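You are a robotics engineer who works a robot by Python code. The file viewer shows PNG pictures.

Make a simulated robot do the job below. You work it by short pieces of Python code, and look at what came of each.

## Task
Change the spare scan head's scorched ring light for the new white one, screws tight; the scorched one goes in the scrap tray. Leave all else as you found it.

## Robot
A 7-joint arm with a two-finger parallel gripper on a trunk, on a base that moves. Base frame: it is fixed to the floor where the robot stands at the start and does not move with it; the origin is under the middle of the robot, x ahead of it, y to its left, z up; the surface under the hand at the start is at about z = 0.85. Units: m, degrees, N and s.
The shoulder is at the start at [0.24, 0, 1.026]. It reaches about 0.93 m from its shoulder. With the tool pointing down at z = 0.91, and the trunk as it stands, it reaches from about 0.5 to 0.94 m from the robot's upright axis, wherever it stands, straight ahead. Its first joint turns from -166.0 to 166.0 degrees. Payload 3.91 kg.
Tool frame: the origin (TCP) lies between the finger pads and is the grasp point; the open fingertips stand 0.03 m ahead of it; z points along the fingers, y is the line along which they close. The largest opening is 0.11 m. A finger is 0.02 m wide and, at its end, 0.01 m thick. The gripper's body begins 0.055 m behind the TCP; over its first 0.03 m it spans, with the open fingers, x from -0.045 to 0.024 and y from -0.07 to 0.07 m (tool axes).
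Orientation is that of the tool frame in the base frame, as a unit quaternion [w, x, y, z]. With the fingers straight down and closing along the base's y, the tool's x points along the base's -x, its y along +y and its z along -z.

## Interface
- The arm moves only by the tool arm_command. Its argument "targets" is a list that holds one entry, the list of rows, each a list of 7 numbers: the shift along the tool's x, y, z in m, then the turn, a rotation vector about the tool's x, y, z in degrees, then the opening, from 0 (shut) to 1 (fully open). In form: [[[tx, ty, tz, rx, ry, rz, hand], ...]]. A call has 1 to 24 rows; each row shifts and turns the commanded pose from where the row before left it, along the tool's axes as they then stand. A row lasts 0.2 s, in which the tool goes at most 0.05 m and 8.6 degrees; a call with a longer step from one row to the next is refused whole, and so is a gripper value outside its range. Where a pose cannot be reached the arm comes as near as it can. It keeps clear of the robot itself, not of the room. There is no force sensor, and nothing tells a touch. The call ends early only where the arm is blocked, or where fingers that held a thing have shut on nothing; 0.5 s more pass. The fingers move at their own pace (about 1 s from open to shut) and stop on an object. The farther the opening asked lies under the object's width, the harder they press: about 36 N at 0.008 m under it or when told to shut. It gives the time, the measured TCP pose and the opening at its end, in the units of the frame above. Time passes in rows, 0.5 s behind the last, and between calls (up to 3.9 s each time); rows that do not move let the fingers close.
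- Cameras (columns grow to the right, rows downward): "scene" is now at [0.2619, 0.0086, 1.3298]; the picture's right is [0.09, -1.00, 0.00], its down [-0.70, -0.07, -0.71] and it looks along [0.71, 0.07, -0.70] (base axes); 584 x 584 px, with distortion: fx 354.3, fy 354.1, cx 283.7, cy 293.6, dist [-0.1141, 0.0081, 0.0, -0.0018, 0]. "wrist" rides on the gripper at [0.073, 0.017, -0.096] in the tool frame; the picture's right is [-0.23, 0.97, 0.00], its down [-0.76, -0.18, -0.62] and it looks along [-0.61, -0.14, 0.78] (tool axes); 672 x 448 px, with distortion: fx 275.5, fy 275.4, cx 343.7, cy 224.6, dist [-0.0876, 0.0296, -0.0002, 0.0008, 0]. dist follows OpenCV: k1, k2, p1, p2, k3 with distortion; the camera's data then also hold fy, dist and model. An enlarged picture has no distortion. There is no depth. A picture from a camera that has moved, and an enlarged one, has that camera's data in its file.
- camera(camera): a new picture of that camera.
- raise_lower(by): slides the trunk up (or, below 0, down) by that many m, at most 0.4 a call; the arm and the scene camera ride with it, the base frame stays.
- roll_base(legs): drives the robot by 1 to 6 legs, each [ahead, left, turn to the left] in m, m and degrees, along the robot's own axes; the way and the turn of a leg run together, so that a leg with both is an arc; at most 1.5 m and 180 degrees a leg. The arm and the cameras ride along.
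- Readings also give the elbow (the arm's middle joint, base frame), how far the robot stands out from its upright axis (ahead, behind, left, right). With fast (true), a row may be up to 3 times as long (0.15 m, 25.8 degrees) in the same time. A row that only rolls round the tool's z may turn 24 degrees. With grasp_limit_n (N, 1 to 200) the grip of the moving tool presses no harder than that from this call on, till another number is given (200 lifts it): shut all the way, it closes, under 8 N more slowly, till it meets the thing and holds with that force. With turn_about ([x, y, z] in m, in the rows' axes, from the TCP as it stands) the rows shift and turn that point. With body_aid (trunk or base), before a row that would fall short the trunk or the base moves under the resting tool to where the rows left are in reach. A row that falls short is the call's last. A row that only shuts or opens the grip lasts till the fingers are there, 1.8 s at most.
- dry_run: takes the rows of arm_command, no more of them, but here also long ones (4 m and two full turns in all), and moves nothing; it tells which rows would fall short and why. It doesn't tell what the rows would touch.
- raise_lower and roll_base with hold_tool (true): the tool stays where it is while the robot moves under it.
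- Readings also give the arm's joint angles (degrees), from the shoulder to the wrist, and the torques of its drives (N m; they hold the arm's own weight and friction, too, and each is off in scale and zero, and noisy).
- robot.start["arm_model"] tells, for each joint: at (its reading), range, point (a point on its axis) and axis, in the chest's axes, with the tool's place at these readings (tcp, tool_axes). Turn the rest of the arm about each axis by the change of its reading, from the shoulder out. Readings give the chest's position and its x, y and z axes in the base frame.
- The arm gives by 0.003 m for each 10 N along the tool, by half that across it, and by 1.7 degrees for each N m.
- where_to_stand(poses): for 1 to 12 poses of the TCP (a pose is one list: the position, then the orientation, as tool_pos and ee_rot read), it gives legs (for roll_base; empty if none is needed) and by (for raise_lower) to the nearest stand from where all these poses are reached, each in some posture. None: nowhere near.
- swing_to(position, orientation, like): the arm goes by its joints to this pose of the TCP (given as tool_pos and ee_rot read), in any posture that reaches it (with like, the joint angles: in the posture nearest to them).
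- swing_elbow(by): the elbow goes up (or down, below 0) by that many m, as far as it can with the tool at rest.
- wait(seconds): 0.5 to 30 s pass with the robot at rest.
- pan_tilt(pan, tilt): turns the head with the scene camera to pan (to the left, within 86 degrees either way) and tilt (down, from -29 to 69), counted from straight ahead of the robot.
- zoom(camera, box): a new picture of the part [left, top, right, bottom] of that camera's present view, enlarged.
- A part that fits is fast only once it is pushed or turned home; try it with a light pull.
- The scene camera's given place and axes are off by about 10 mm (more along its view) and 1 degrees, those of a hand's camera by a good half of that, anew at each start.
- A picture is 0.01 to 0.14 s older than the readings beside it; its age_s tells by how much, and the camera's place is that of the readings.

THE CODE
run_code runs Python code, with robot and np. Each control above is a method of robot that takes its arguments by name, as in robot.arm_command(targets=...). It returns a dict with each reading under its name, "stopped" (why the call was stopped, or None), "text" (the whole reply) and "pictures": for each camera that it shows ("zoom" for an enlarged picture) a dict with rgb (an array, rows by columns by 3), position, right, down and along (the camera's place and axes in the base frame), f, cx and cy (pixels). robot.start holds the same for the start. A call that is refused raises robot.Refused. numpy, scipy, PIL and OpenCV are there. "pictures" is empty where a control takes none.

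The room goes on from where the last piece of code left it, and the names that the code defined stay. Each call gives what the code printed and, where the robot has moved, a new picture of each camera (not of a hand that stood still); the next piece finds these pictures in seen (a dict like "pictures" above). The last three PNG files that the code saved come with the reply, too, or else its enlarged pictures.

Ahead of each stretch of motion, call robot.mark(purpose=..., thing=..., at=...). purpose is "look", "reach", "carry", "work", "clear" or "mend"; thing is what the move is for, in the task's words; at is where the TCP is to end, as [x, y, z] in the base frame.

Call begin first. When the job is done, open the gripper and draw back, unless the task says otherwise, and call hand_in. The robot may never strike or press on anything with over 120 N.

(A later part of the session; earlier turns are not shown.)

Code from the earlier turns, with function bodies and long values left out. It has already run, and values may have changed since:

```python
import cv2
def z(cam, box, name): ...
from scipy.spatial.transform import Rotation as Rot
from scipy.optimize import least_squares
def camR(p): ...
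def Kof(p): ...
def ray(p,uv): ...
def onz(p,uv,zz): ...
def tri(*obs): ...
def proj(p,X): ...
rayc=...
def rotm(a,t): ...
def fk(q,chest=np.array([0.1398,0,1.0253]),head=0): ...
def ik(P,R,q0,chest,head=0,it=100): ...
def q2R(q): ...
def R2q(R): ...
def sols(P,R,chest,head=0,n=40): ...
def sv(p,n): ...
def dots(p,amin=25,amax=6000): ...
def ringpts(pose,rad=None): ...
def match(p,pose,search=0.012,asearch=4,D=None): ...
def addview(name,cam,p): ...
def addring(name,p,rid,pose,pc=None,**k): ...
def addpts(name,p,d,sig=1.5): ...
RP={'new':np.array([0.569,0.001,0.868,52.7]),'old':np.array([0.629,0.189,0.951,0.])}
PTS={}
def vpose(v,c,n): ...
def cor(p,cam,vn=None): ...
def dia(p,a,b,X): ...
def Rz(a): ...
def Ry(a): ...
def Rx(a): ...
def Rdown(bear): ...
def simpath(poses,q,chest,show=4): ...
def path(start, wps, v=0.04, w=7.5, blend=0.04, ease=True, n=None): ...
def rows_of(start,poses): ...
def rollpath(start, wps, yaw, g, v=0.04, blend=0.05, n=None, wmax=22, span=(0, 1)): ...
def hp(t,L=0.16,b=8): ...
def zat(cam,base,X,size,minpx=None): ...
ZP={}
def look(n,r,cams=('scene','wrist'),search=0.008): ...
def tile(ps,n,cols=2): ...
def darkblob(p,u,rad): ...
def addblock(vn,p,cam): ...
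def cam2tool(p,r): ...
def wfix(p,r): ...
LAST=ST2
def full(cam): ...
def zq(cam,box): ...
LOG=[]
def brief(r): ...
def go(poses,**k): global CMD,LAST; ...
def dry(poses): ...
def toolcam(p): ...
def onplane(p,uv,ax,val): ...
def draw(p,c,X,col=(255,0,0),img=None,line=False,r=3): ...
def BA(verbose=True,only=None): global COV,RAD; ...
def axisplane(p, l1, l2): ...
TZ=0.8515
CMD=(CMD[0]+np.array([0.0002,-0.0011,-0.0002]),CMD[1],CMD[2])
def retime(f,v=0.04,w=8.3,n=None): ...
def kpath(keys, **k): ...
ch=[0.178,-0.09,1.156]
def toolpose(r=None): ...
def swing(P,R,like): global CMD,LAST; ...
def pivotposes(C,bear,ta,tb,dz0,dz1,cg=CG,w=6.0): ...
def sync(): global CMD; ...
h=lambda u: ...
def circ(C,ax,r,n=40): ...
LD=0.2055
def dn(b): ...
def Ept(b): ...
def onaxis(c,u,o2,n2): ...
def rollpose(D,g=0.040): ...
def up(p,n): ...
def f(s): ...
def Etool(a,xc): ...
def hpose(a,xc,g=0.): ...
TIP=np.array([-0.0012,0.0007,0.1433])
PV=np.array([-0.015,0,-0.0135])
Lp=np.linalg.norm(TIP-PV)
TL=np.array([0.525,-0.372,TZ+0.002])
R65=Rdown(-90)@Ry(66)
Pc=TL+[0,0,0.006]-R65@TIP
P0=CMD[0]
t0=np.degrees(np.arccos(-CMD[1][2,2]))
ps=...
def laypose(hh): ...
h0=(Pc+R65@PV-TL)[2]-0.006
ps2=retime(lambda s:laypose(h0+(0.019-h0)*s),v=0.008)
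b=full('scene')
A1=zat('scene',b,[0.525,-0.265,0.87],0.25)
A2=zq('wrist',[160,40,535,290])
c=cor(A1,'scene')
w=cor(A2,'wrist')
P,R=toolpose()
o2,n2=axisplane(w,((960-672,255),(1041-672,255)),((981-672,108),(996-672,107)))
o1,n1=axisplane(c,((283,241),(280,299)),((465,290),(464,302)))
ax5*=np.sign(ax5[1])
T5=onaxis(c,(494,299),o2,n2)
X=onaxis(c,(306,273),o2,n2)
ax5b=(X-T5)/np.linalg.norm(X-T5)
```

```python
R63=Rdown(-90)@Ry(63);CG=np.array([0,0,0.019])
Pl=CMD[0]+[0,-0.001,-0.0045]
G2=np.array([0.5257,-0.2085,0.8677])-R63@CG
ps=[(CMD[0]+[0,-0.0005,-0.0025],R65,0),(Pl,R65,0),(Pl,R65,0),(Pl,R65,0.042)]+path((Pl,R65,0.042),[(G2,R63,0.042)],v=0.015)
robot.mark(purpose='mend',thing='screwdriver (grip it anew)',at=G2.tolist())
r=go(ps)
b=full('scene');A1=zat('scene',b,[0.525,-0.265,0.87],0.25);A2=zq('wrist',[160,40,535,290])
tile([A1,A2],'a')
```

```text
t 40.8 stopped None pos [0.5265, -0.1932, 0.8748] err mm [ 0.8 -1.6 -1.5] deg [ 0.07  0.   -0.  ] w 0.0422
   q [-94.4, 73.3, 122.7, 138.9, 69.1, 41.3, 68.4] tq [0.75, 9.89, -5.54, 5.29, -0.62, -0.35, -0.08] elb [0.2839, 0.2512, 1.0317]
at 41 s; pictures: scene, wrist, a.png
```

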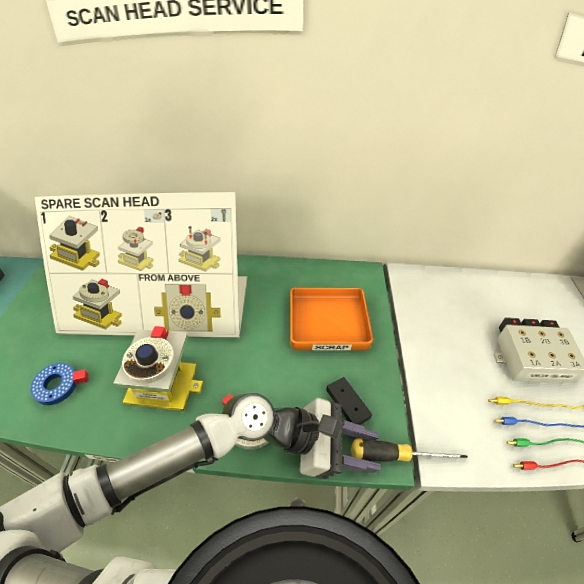

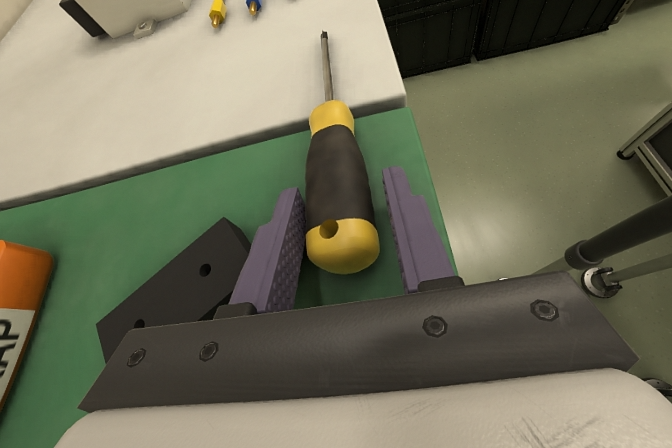

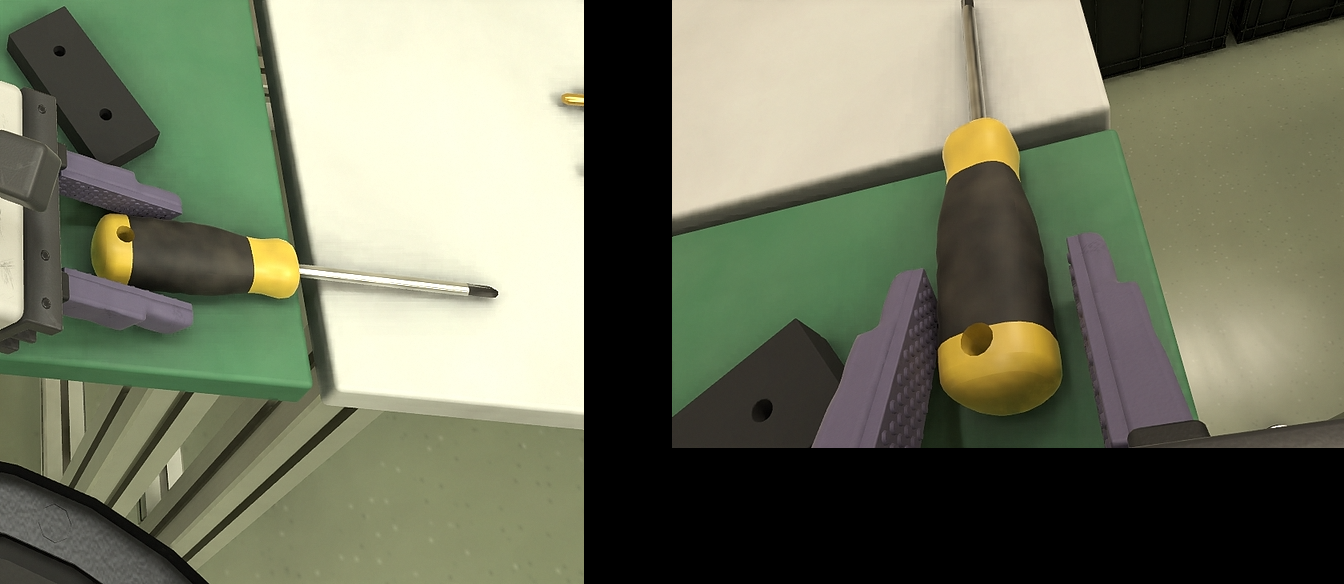

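```python
c=cor(A1,'scene');P,R=toolpose()
T6=onz(c,(498,293),0.8575);B6=onz(c,(91,248),0.869);print(T6,B6,np.linalg.norm(T6-B6));TIP=R.T@(T6-P);print(TIP,R.T@(B6-P))
TIP[1]=0
R0=Rdown(-90);Tq=np.array([0.66,-0.288,TZ+0.018]);Pq=Tq-R0@TIP
ps=[(CMD[0],CMD[1],0.)]+path((CMD[0],CMD[1],0),[(CMD[0]+[0,0,0.04],R63,0),(np.array([0.59,-0.205,1.0]),Rdown(-90)@Ry(35),0),(Pq,R0,0)],v=0.03,w=7.5,blend=0.03)
for p in ps: print((p[0]+p[1]@TIP).round(3),end=' ')
robot.mark(purpose='carry',thing='screwdriver',at=Pq.tolist())
r=go(ps)
def drvpics(n='a',size=0.16):
    global A1,A2
    P,R=toolpose();b=full('scene');A1=zat('scene',b,P+R@(TIP*0.8),size);A2=zat('wrist',full('wrist'),P+R@TIP,0.05)
    tile([draw(A1,cor(A1,'scene'),[P+R@TIP],r=12),draw(A2,cor(A2,'wrist'),[P+R@TIP],r=25)],n)
drvpics()
```

```text
[ 0.5276 -0.3814  0.8575] [ 0.527  -0.1759  0.869 ] 0.20579379936223674
[ 0.0703 -0.0011  0.1755] [-0.013  -0.0005 -0.0127]
[ 0.526 -0.38   0.859] [ 0.526 -0.38   0.871] [ 0.527 -0.38   0.891] [ 0.539 -0.38   0.898] [ 0.555 -0.377  0.896] [ 0.572 -0.372  0.896] [ 0.588 -0.364  0.894] [ 0.603 -0.353  0.888] [ 0.617 -0.34   0.88 ] [ 0.631 -0.324  0.874] [ 0.646 -0.307  0.87 ] [ 0.655 -0.294  0.87 ] [ 0.66  -0.288  0.87 ] t 44.3 stopped None pos [0.6603, -0.2183, 1.0446] err mm [ 0.3 -0.6 -0.4] deg [ 0.   -0.   -0.16] w 0.0319
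   q [-44.6, 109.5, 85.3, 121.7, 71.1, 83.7, 13.3] tq [0.52, 13.66, -7.56, -2.73, 0.23, -0.02, -0.11] elb [0.5462, 0.1209, 1.2787]
at 44 s; pictures: scene, wrist, a.png
```

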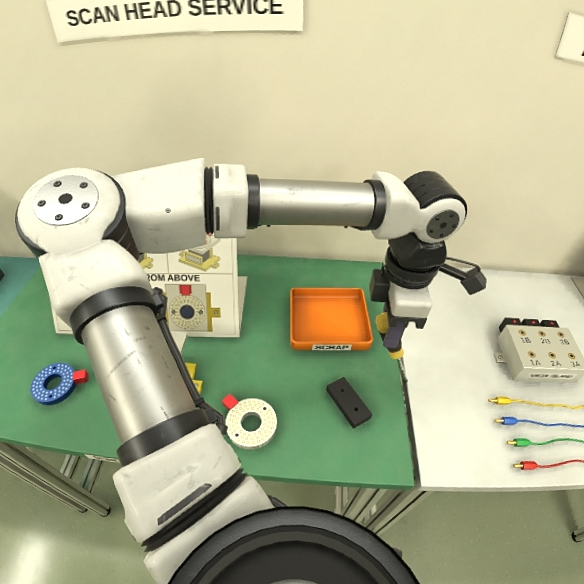

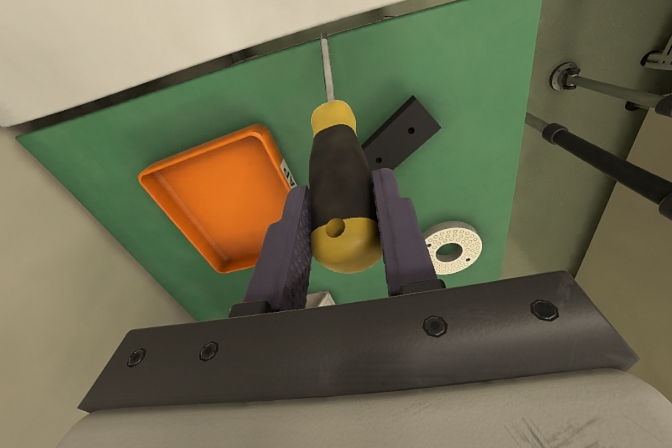

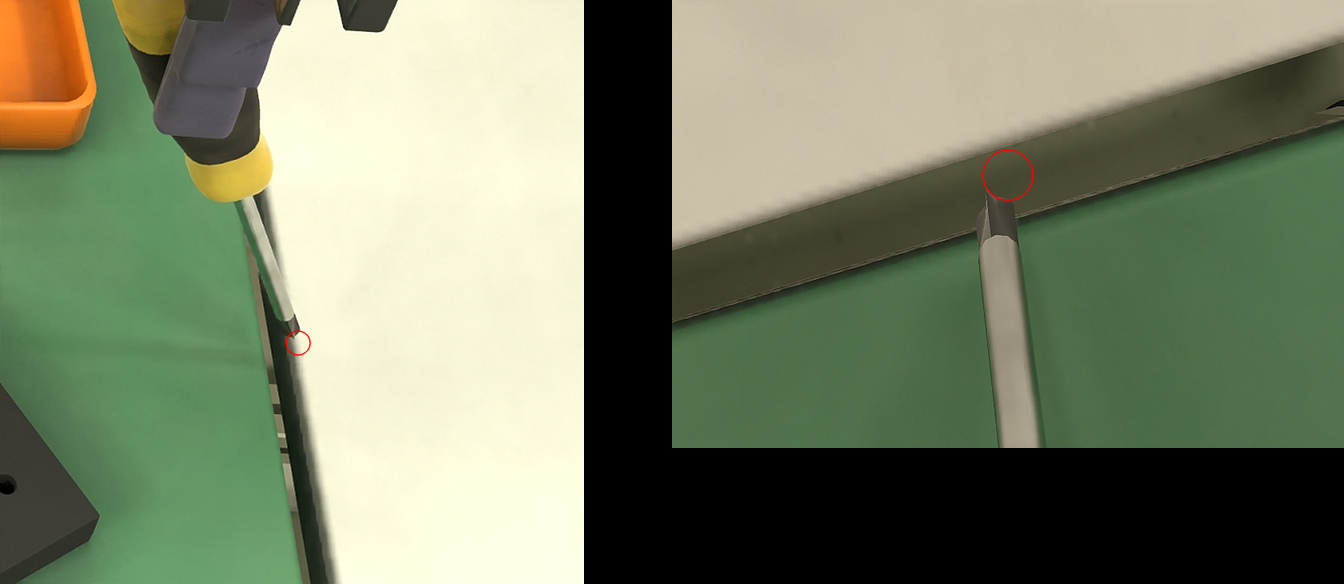

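```python
c=cor(A1,'scene');w=cor(A2,'wrist');P,R=toolpose()
X,e=tri((c,(296,338)),(w,(1000-672,195)));TIP=R.T@(X-P);print(TIP,e)
yw=onz(w,(1000-672,148),TZ-0.002)[1];yg=onz(w,(1000-672,224),TZ-0.002)[1];print(yw,yg)
look(6,LAST,cams=('wrist',))
CMD=(CMD[0]+[0.0003,-0.0006,-0.0004],CMD[1],0.)
PV=np.array([-0.001,0,0.016]);Lp=np.linalg.norm(TIP-PV);a0=np.arcsin((TIP-PV)[0]/Lp);print(Lp,np.degrees(a0))
Tin=np.array([0.6603,yw+0.003,TZ-0.010])
Pin=Tin-R0@TIP
ps=path(CMD,[(Pin+[0,0.0015,0.012],R0,0),(Pin,R0,0)],v=0.01,blend=0.004)
def f(s):
    a=a0*(1-s);return (Pin+np.array([0,-Lp*(np.sin(a0)-np.sin(a))-0.002*min(1,4*s),Lp*(np.cos(a)-np.cos(a0))]),R0,0.)
ps+=retime(f,v=0.012)
robot.mark(purpose='work',thing='screwdriver (bring it in line with the hand)',at=ps[-1][0].tolist())
r=go(ps)
TIP=np.array([0,TIP[1],PV[2]+Lp]);drvpics()
```

```text
[ 0.0688 -0.0012  0.1739] [0.0007374252941738246, 0.0007374252941736621]
-0.2916978321304311 -0.28236279080529575
W6 new 51 of 51
W6 old 0 of 0
0.17263467500104293 23.85866728013494
t 47.3 stopped None pos [0.6597, -0.2896, 1.0308] err mm [0.6 2.1 0.7] deg [ 1.13 -0.49 -0.  ] w 0.0312
   q [-31.7, 109.7, 89.7, 116.9, 72.8, 82.5, 6.0] tq [1.03, 13.74, -8.81, -1.98, -0.33, -1.27, -0.03] elb [0.5843, 0.0556, 1.2794]
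at 47 s; pictures: scene, wrist, a.png
```

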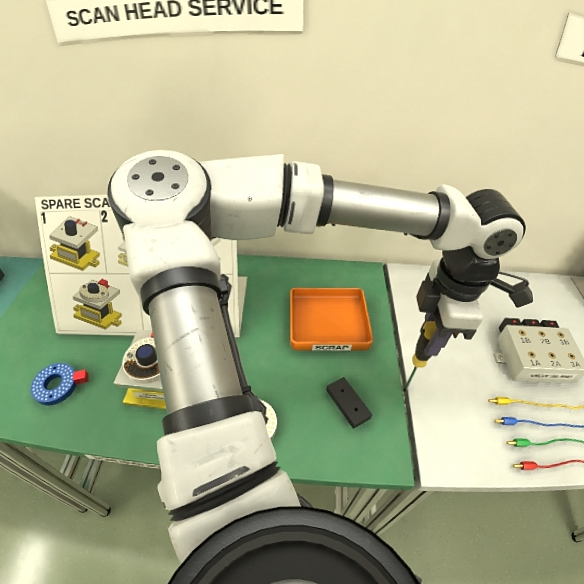

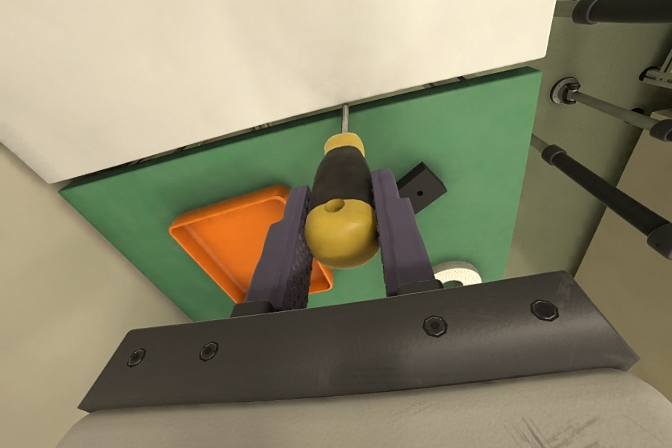

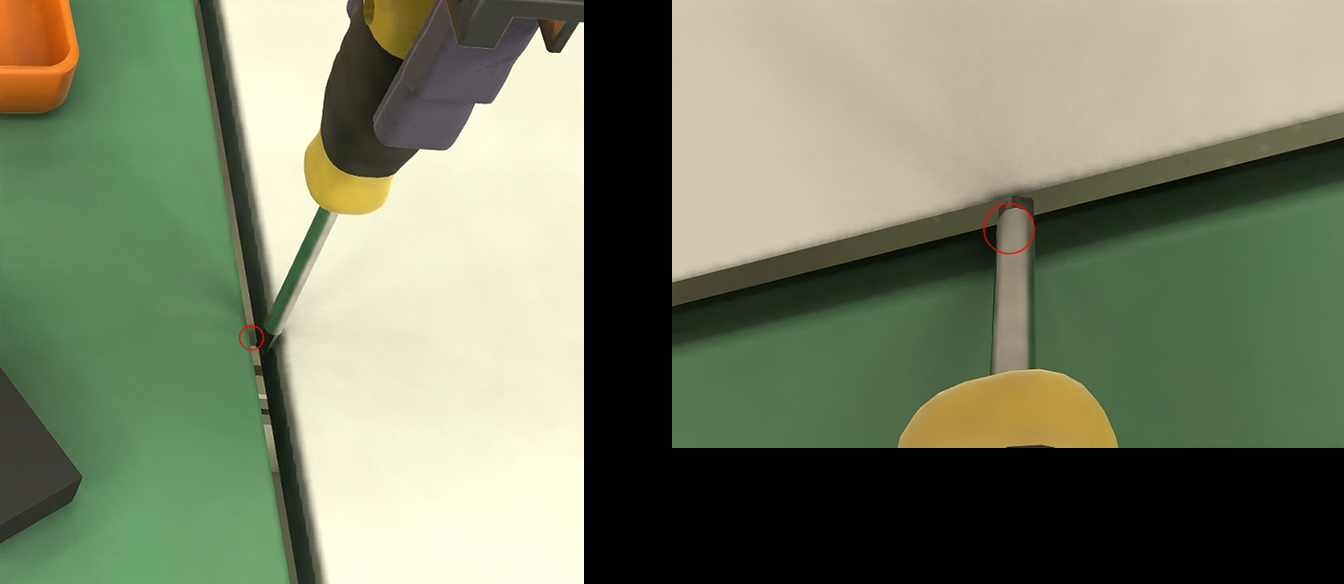

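```python
c=cor(A1,'scene');w=cor(A2,'wrist');P,R=toolpose()
o2,n2=axisplane(w,((997-672,215),(1034-672,215)),((991-672,372),(1036-672,372)))
for u in ((263,350),(273,331),(328,212)): print(u,R.T@(onaxis(c,u,o2,n2)-P))
X,e=tri((c,(273,331)),(w,(1015.5-672,224)));print('black',R.T@(X-P),e)
b=full('scene');A3=zat('scene',b,P+R@[0,0,0.05],0.16);A4=zq('wrist',[215,95,470,275])
tile([draw(A3,cor(A3,'scene'),[P+R@[0,0,z_] for z_ in (-.03,.19)],line=True),A4],'a')
```

```text
(263, 350) [0.0048 0.0012 0.1924]
(273, 331) [0.0046 0.0012 0.1789]
(328, 212) [0.0018 0.0005 0.1036]
black [0.0038 0.0014 0.1775] [0.0006783706353904828, 0.00067837063539031]
at 47 s; pictures: a.png
```

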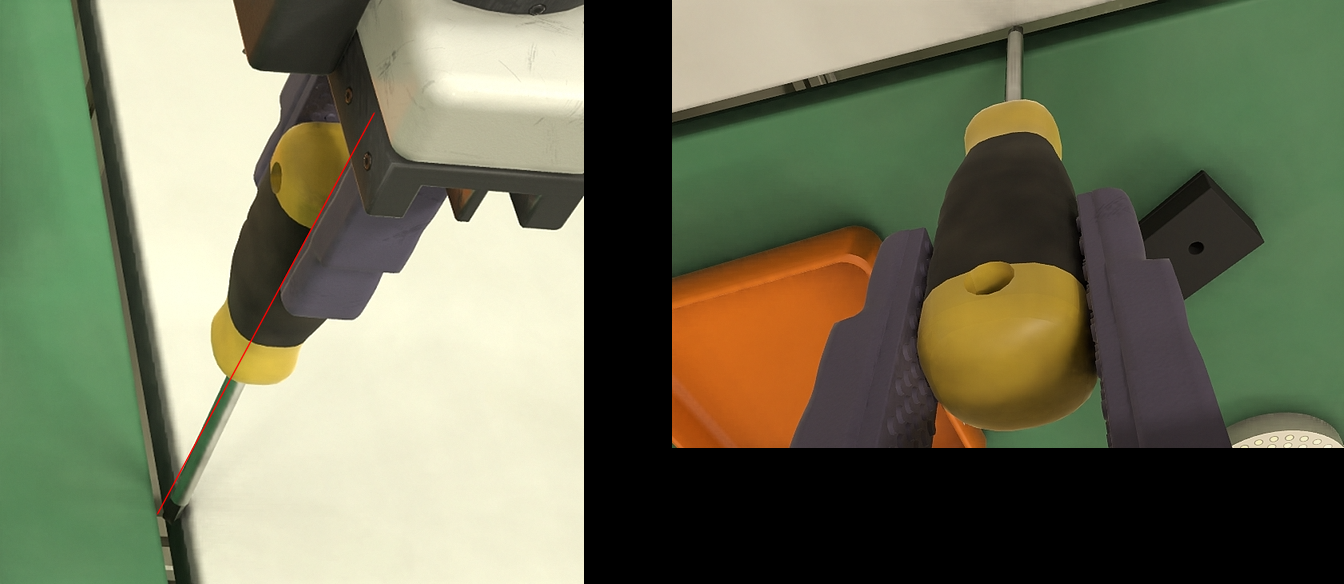

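```python
TIP=np.array([0,0.0005,0.192])
P0=CMD[0].copy()
ps=[(P0+[0,-0.003,0],R0,0.),(P0+[0,-0.0055,0],R0,0.),(P0+[0,-0.0055,0],R0,0.),(P0+[0,-0.0055,0],R0,0.),(P0+[0,0.002,0.002],R0,0.)]
Ph=np.array([*PTS['scR'][:2],0.975+0.192])
ps+=kpath([[0,*ps[-1][0],-90,0,0],[0.15,P0[0],P0[1]+0.006,P0[2]+0.05,-93,0,0],[0.65,0.64,-0.02,1.17,-145,0,0],[1,*Ph,-170,0,0]],v=0.04)
print(len(ps));dry(ps)
robot.mark(purpose='carry',thing='screwdriver to the right screw',at=Ph.tolist())
r=go(ps)
look(7,LAST)
drvpics(size=0.12)
```

```text
20
every row is in reach
t 51.8 stopped None pos [0.6248, 0.1515, 1.1663] err mm [-1.  -1.5 -0.7] deg [-0.01  0.11 -0.24] w 0.0312
   q [-93.0, 106.0, 67.7, 109.2, 66.8, 104.8, 147.6] tq [0.92, 15.33, -7.88, -2.25, 0.14, -0.05, -0.1] elb [0.2957, 0.2524, 1.2673]
S7 new 64 of 64
S7 old 28 of 39
W7 new 57 of 57
W7 old 36 of 36
at 52 s; pictures: scene, wrist, a.png
```

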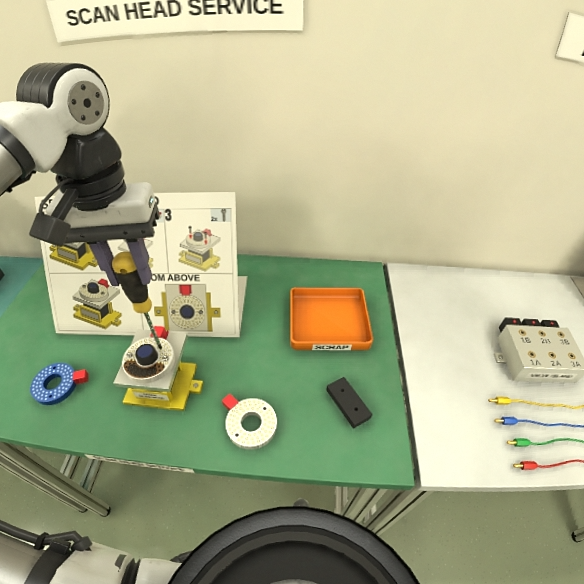

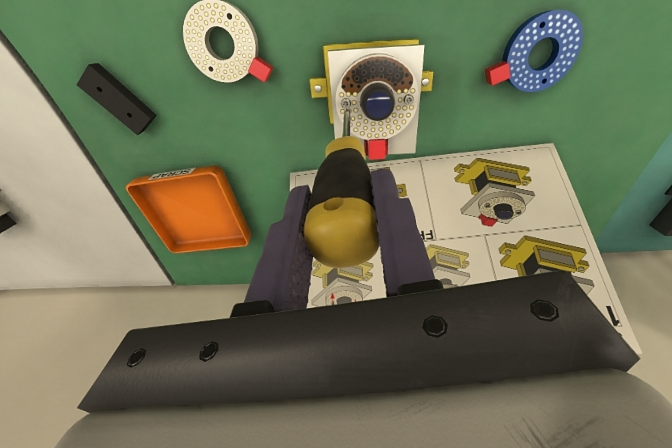

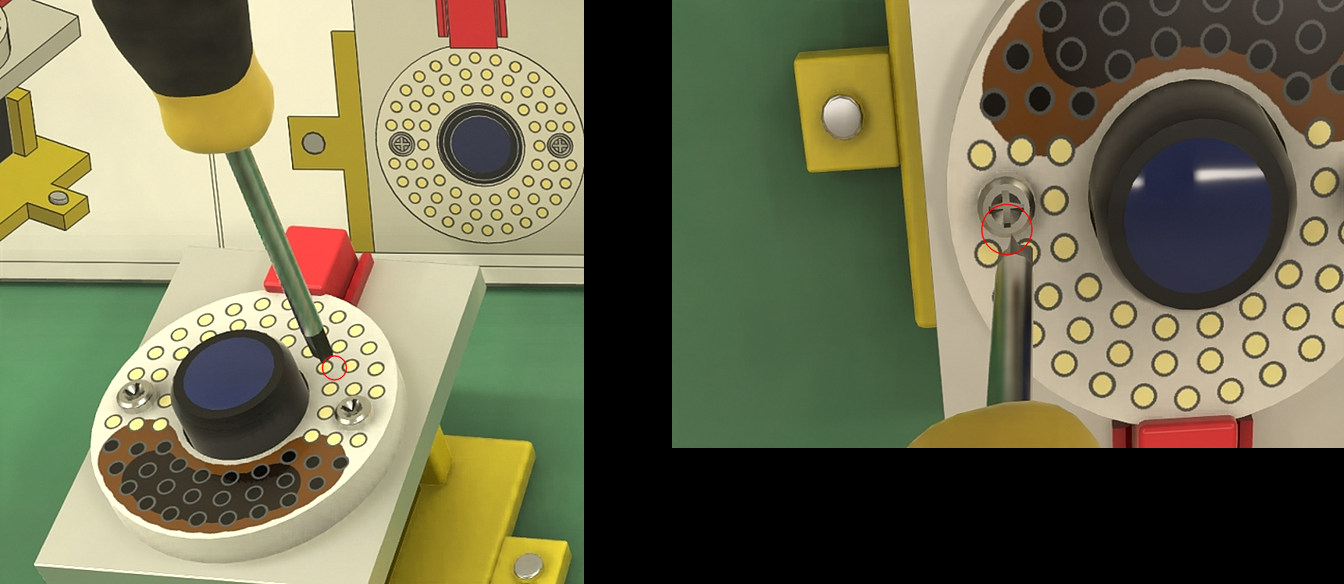

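```python
def crop(p,u,half,scale):
    im=p['rgb'] if isinstance(p,dict) else p
    M=np.array([[scale,0,scale*(half-u[0])],[0,scale,scale*(half-u[1])]],float)
    return cv2.warpAffine(im,M,(int(2*half*scale),int(2*half*scale)),flags=cv2.INTER_CUBIC)
def uncrop(v,u,half,scale): return (v[0]/scale-half+u[0],v[1]/scale-half+u[1])
addblock('W7',zat('wrist',ZP['W7'],(PTS['b1']+PTS['b2'])/2,0.08),'wrist')
BA(only=['scL','scR','b1','b2','lens'])
W7=ZP['W7old'];uL=proj(cor(W7,'wrist','W7'),PTS['scL'])[0]
tile([crop(A1,(335,370),60,5),crop(A2,(338,230),60,5),crop(W7,uL,50,6)],'a',3)
```

```text
W7 b1 [419.9 295.4] [414.  295.3]
W7 b2 [236.6 143.9] [230.7 143.6]
S0 rms 0.36 max 1.6 noise mm/deg [0.12 0.04 0.14] [-0.003  0.002  0.001]
W0 rms 0.24 max 0.8 noise mm/deg [ 0.06  0.45 -0.24] [-0.02   0.015  0.044]
S1 rms 0.27 max 1.4 noise mm/deg [ 0.11 -0.22 -0.59] [0.005 0.002 0.006]
W1 rms 0.33 max 2.4 noise mm/deg [-0.19 -0.31  0.5 ] [ 0.025 -0.034 -0.004]
S2 rms 0.21 max 0.6 noise mm/deg [-0.17  0.04  0.06] [-0.002 -0.007 -0.004]
W2 rms 0.31 max 1.1 noise mm/deg [-0.    0.09 -0.08] [0.009 0.015 0.033]
W3 rms 0.31 max 1.9 noise mm/deg [-0.15 -0.1   0.18] [-0.039 -0.001  0.099]
S4 rms 0.31 max 1.2 noise mm/deg [-0.06  0.01  0.06] [ 0.004 -0.004 -0.008]
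W4 rms 0.42 max 0.6 noise mm/deg [-0.12  0.53 -0.39] [-0.067 -0.056 -0.015]
W6 rms 0.34 max 2.2 noise mm/deg [-0.05 -0.81  0.15] [ 0.123 -0.026 -0.071]
S7 rms 0.26 max 1.0 noise mm/deg [0.02 0.11 0.27] [-0.006  0.007  0.005]
W7 rms 0.24 max 0.6 noise mm/deg [ 0.58  0.02 -0.09] [ 0.001  0.102 -0.087]
scene [ 2.37 -3.11 -3.37] [-0.917  0.11   0.33 ] +- [0.69 0.69 0.56] [0.048 0.059 0.055]
wrist [ 1.98 -2.38 -0.62] [ 0.069 -0.699  0.047] +- [0.3  0.36 0.42] [0.031 0.047 0.057]
rad [25.0118 32.0019 38.9957] cam in tool [ 0.0747  0.0194 -0.095 ]
new [ 0.5638 -0.0016  0.8653 52.2777] [0.0002 0.0003 0.0006 0.069 ]
old [0.6269 0.1869 0.9474 0.03  ] [0.0004 0.0003 0.0006 0.0712]
scR [0.6266 0.1529 0.9511] [0.0004 0.0004 0.0007]
scL [0.6264 0.2206 0.9512] [0.0006 0.0007 0.0009]
lens [0.6267 0.1872 0.9648] [0.0005 0.0004 0.0007]
b1 [ 0.6372 -0.1627  0.8684] [0.0003 0.0003 0.0006]
b2 [ 0.6005 -0.1871  0.8683] [0.0003 0.0003 0.0006]
at 52 s; pictures: a.png
```

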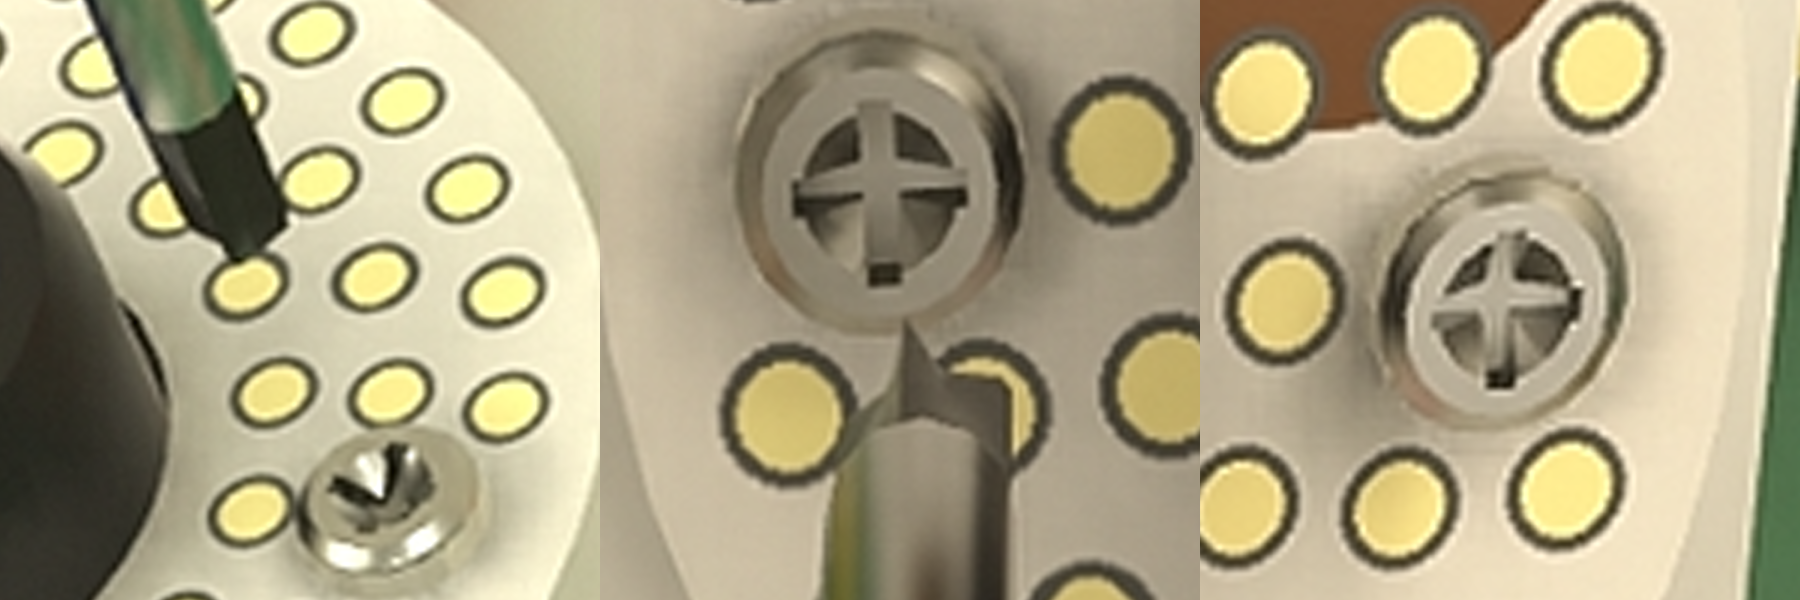

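```python
c=cor(A1,'scene','S7');w=cor(A2,'wrist','W7')
uc=lambda v:uncrop(v,(335,370),60,5);uw=lambda v:uncrop((v[0]-600,v[1]),(338,230),60,5)
def toolfrom(w):
    t=toolcam(w);R=camR(w)@camR(t).T;return w['position']-R@t['position'],R
Pv,Rv=toolfrom(w);print('tool by vision',Pv,np.degrees(Rot.from_matrix(Rv@CMD[1].T).as_rotvec()))
X,e=tri((c,uc((195,115))),(w,uw((919,505))));print('black',X,Rv.T@(X-Pv),e)
o2,n2=axisplane(w,(uw((830,480)),uw((1010,480))),((987-672,400),(1031-672,400)))
for u in (uc((195,115)),uc((250,250)),(238,152)):
    X=onaxis(c,u,o2,n2);print(X,Rv.T@(X-Pv))
print('wing apex',[Rv.T@(onz(w,uw((907,318)),z_)-Pv) for z_ in (0.977,0.979,0.981)])
X,e=tri((c,uc((380,482))),(w,uw((880,193))));print('screw top',X,e)
print('left',onz(cor(W7,'wrist','W7'),uncrop((1505-1200,309),uL,50,6),X[2]))
```

```text
tool by vision [0.6248 0.1523 1.1664] [ 0.0157  0.114  -0.1126]
black [0.6272 0.1544 0.9885] [-0.003   0.0016  0.1779] [0.0001533288602229537, 0.00015332886022277473]
[0.6269 0.1544 0.9887] [-0.0027  0.0016  0.1776]
[0.6268 0.1546 0.9755] [-0.0027  0.0018  0.1909]
[0.6266 0.1534 1.0685] [-0.0021  0.0008  0.0979]
wing apex [array([-0.0003,  0.0017,  0.1894]), array([0.0002, 0.0019, 0.1874]), array([0.0007, 0.002 , 0.1854])]
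screw top [0.6269 0.1529 0.9514] [8.706403141212731e-05, 8.706403141203185e-05]
left [0.6268 0.2208 0.9514]
at 52 s; pictures: none, as the robot has not moved
```

```python
TIP=np.array([-0.0027,0.0018,0.191])
SR=np.array([0.6269,0.1529,0.9514]);SLf=np.array([0.6268,0.2209,0.9514])
OFF=np.array([-0.0008,-0.0004,-0.0004])   # actual tip minus commanded tip
def tippose(S,dz,bear):
    R=Rdown(bear);return (S+[0,0,dz]-OFF-R@TIP,R,0.)
BEAR=-180
ps=path(CMD,[tippose(SR,0.006,BEAR),tippose(SR,-0.0042,BEAR)],v=0.006,blend=0.004)
robot.mark(purpose='work',thing='right screw (seat the bit)',at=ps[-1][0].tolist())
r=go(ps)
def wristpose(p,rid='old'):
    # hand camera's pose from the ring's dots, with the reading as a weak prior
    c=cor(p,'wrist');m=match(c,RP[rid],search=0.003,asearch=1)
    if len(m)<8: return c,0
    idx=[i for i,u in m];d=np.array([rayc(p,u) for i,u in m]);X=ringpts(RP[rid])[idx];R0=camR(c)
    def res(x):
        Y=(X-c['position']-x[:3])@(R0@Rot.from_rotvec(x[3:]).as_matrix());return np.r_[((Y[:,:2]/Y[:,2:]-d[:,:2]/d[:,2:])*p['f']/0.2).ravel(),x[:3]/0.0005,x[3:]/0.0015]
    x=least_squares(res,np.zeros(6),x_scale=1e-3,loss='soft_l1').x;R=R0@Rot.from_rotvec(x[3:]).as_matrix()
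    c.update(position=c['position']+x[:3],right=R[:,0],down=R[:,1],along=R[:,2],corr=x);return c,len(m)
def scenepose(p,rid='old'):
    c=cor(p,'scene');m=match(c,RP[rid],search=0.003,asearch=1)
    if len(m)<8: return c,0
    idx=[i for i,u in m];X=ringpts(RP[rid])[idx];Y=np.array([onz(c,u,RP[rid][2]) for i,u in m]);s=np.median(X-Y,axis=0)
    c.update(position=c['position']+s,corr=s);return c,len(m)
def scview(S,n='a',rid='old',half=45,dz=0.003):
    global A1,A2,C1,C2,U1,U2
    A1=zq('scene',[100,308,197,405]);A2=zq('wrist',[290,70,402,145])
    C1,n1=scenepose(A1,rid);C2,n2=wristpose(A2,rid);Pv,Rv=toolfrom(C2)
    print('dots',n1,n2,'scene shift',C1.get('corr'),'tip-screw mm',((Pv+Rv@TIP-S)*1e3).round(2),'tilt',np.degrees(Rot.from_matrix(Rv@CMD[1].T).as_rotvec()).round(2))
    U1=proj(C1,S+[0,0,dz])[0];U2=proj(C2,S)[0]
    ims=[crop(A1,U1,half,270/half),crop(A2,U2,half*1.4,270/half/1.4)]
    if n: tile(ims,n)
    return ims
_=scview(SR)
```

```text
t 53.7 stopped None pos [0.6233, 0.152, 1.1397] err mm [-1.7  0.5  1.1] deg [-0.11  0.11 -0.11] w 0.0312
   q [-93.0, 102.3, 69.0, 111.9, 70.1, 104.2, 156.4] tq [0.35, 14.71, -7.41, -1.88, 0.28, 0.02, -0.12] elb [0.2944, 0.2617, 1.2454]
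dots 27 25 scene shift [ 0.0001 -0.      0.    ] tip-screw mm [-0.19  0.25 -3.66] tilt [-0.11  0.1  -0.15]
at 54 s; pictures: scene, wrist, a.png
```

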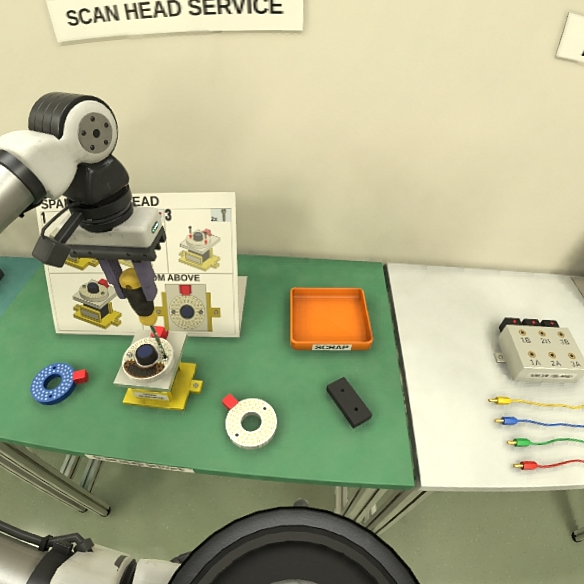

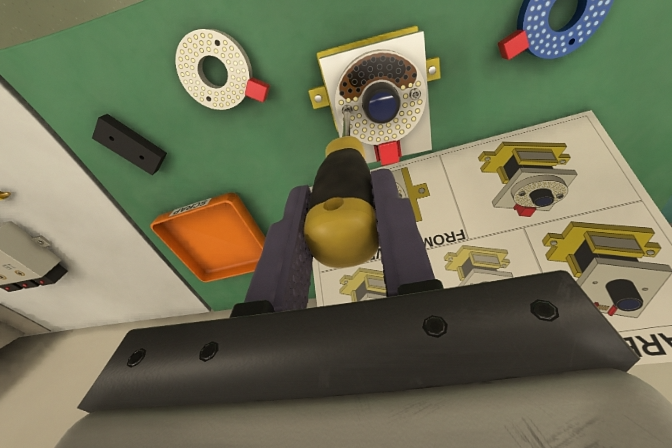

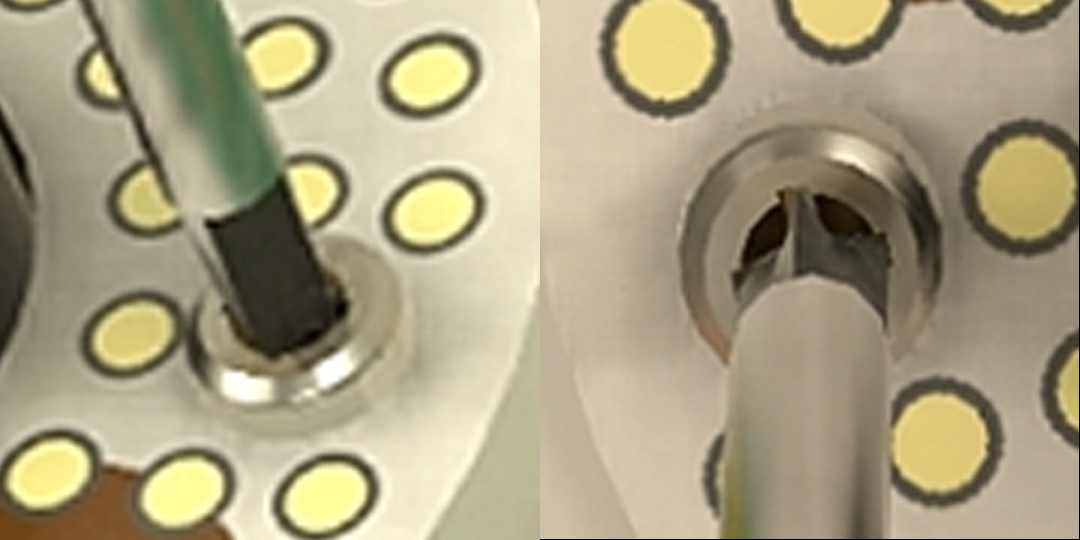

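```python
def ramp(total,wmax,up=2.,down=2.):
    N=1
    while True:
        k=np.arange(N);sp=np.minimum(1,np.minimum((k+1)/up,(N-k)/down))
        if sp.sum()*wmax>=abs(total):return np.cumsum(sp)/sp.sum()
        N+=1
ps=[tippose(SR,-0.006,BEAR),tippose(SR,-0.0075,BEAR)]+[tippose(SR,-0.0075,BEAR+90*u) for u in ramp(90,8.4)]
robot.mark(purpose='work',thing='right screw (unscrew)',at=ps[-1][0].tolist())
r=go(ps);BEAR+=90
_=scview(SR)
```

```text
t 57.0 stopped None pos [0.63, 0.1487, 1.1388] err mm [ 0.5 -1.9  3.5] deg [ 0.08  0.24 -0.49] w 0.0312
   q [-95.1, 111.6, 75.1, 111.2, 64.5, 95.3, 70.2] tq [-0.26, 12.67, -4.04, -1.49, 0.18, -0.17, -0.06] elb [0.2816, 0.244, 1.2974]
dots 27 16 scene shift [0.0001 0.     0.    ] tip-screw mm [-0.01  0.09 -3.74] tilt [ 0.19  0.28 -0.39]
at 57 s; pictures: scene, wrist, a.png
```

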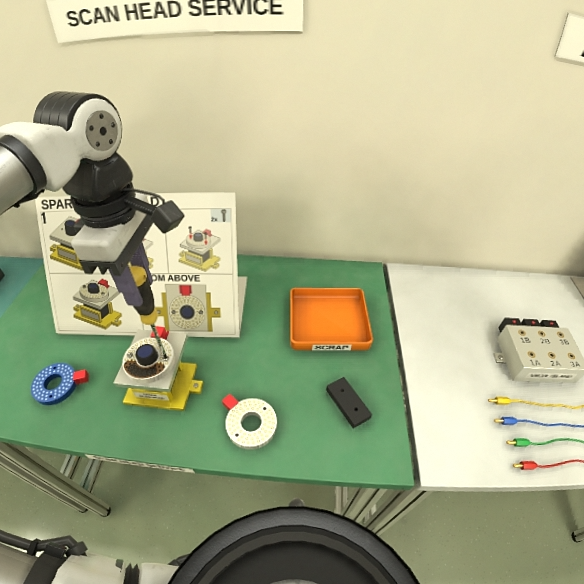

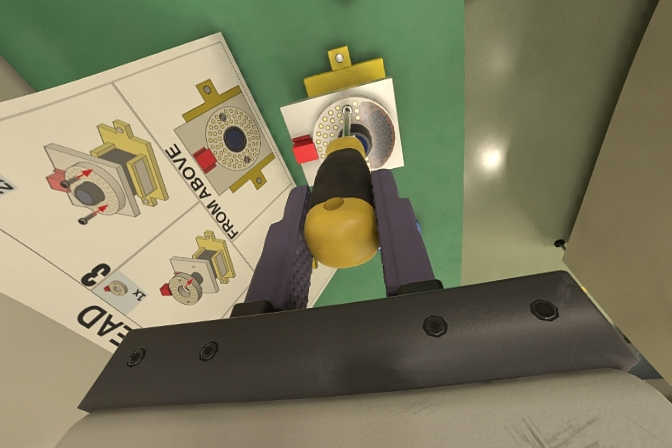

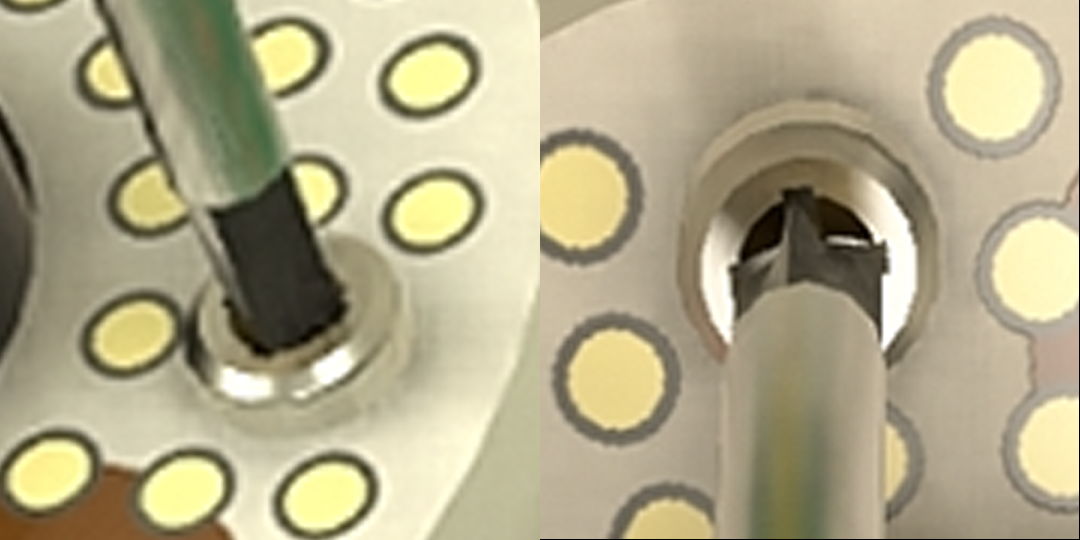

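```python
def go_about(poses,about,**k):
    global CMD,LAST
    about=np.array(about,float)
    while poses:
        part,poses=poses[:24],poses[24:]
        sh=lambda p:(p[0]+p[1]@about,p[1],p[2])
        rows=rows_of(sh(CMD),[sh(p) for p in part])
        r=robot.arm_command(targets=[rows],turn_about=[float(x) for x in about],**k)
        CMD=part[-1];LAST=r;LOG.append((CMD,{a:b for a,b in r.items() if a!='pictures'}));brief(r)
        if r['stopped']: print(r['text']);raise RuntimeError('stopped')
    return r
ps=[tippose(SR,-0.006,BEAR)]+[tippose(SR,-0.006,BEAR+225*u) for u in ramp(225,22)]
try:
    r=go_about(ps,TIP);BEAR+=225
    _=scview(SR)
except robot.Refused as e: print('refused',e)
```

```text
t 60.1 stopped None pos [0.6239, 0.1536, 1.1382] err mm [-0.6 -0.3  1.4] deg [-0.32  0.13 -0.43] w 0.0312
   q [-96.2, 111.8, 75.1, 111.2, 63.9, 95.1, -153.7] tq [0.13, 13.58, -5.13, -1.99, 0.63, -0.22, -0.04] elb [0.2773, 0.2421, 1.2936]
dots 24 25 scene shift [0.     0.0001 0.    ] tip-screw mm [ 0.17  0.08 -3.09] tilt [-0.23  0.09 -0.47]
at 60 s; pictures: scene, wrist, a.png
```

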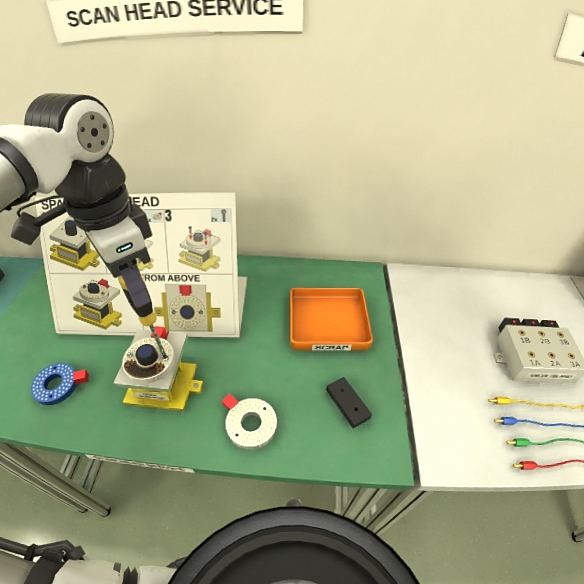

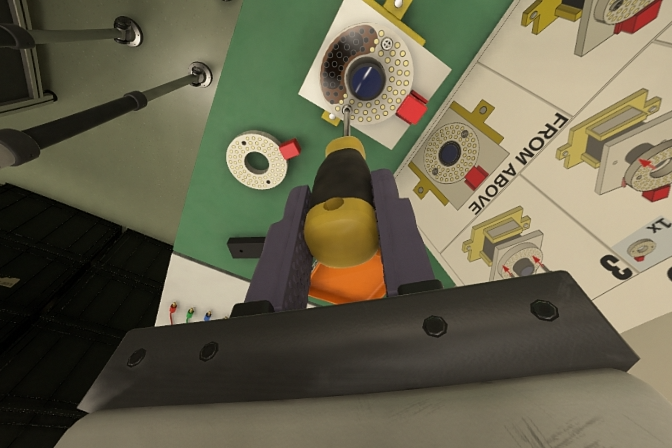

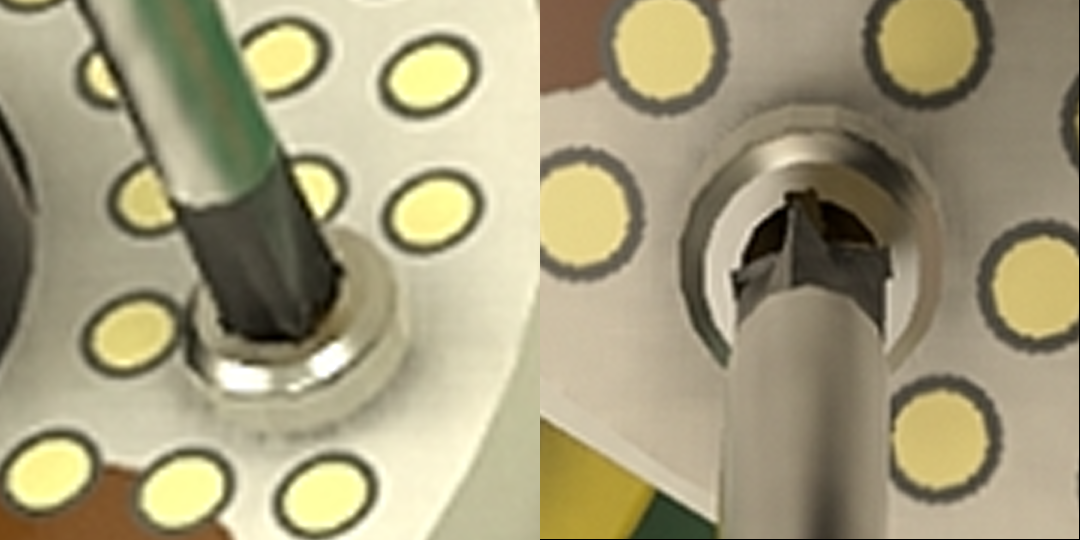

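```python
SEAT=-0.0040
def tipz(S,rid):
    A=zq('wrist',[290,70,402,145]);C,n=wristpose(A,rid);Pv,Rv=toolfrom(C);return Pv+Rv@TIP-S
def reseat(S,rise,b_from,b_to,press=0.0018):
    z=SEAT+rise
    ps=[tippose(S,z+0.002,b_from),tippose(S,z+0.0068,b_from),tippose(S,z+0.0072,b_from)]
    ps+=[tippose(S,z+0.0072,b_from+(b_to-b_from)*u) for u in ramp(b_to-b_from,23.5)]
    ps+=[tippose(S,z+0.0045,b_to),tippose(S,z+0.001,b_to),tippose(S,z-press,b_to)]
    return go_about(ps,TIP)
def turn(S,rise,b_from,b_to,press=0.0018,w=22):
    return go_about([tippose(S,SEAT+rise-press,b_from+(b_to-b_from)*u) for u in ramp(b_to-b_from,w)],TIP)
RISE=0.0009
reseat(SR,RISE,BEAR,-138);i1=scview(SR,None)
turn(SR,RISE,-138,135);BEAR=135;i2=scview(SR,None)
tile(i1+i2,'a')
```

```text
t 64.2 stopped None pos [0.6252, 0.1508, 1.1394] err mm [-1.7  0.6  1.5] deg [-0.11 -0.04 -0.16] w 0.0312
   q [-94.4, 107.1, 72.0, 111.8, 67.2, 99.4, 116.0] tq [0.62, 13.43, -5.16, -2.0, 0.21, -0.13, -0.01] elb [0.2848, 0.2493, 1.274]
dots 26 12 scene shift [0.0001 0.0001 0.    ] tip-screw mm [-0.09  0.32 -2.72] tilt [-0.1  -0.1  -0.11]
t 67.4 stopped None pos [0.6241, 0.1532, 1.141] err mm [-0.4 -0.7  3.1] deg [-0.21  0.09 -0.28] w 0.0312
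   q [-96.0, 110.6, 74.1, 111.6, 64.8, 96.2, -154.5] tq [-0.33, 13.09, -4.71, -1.95, 0.3, -0.19, -0.06] elb [0.2765, 0.2466, 1.2924]
dots 26 24 scene shift [ 0.0001 -0.0003  0.    ] tip-screw mm [ 0.25  0.13 -2.43] tilt [ 0.16 -0.25 -1.48]
at 67 s; pictures: scene, wrist, a.png
```

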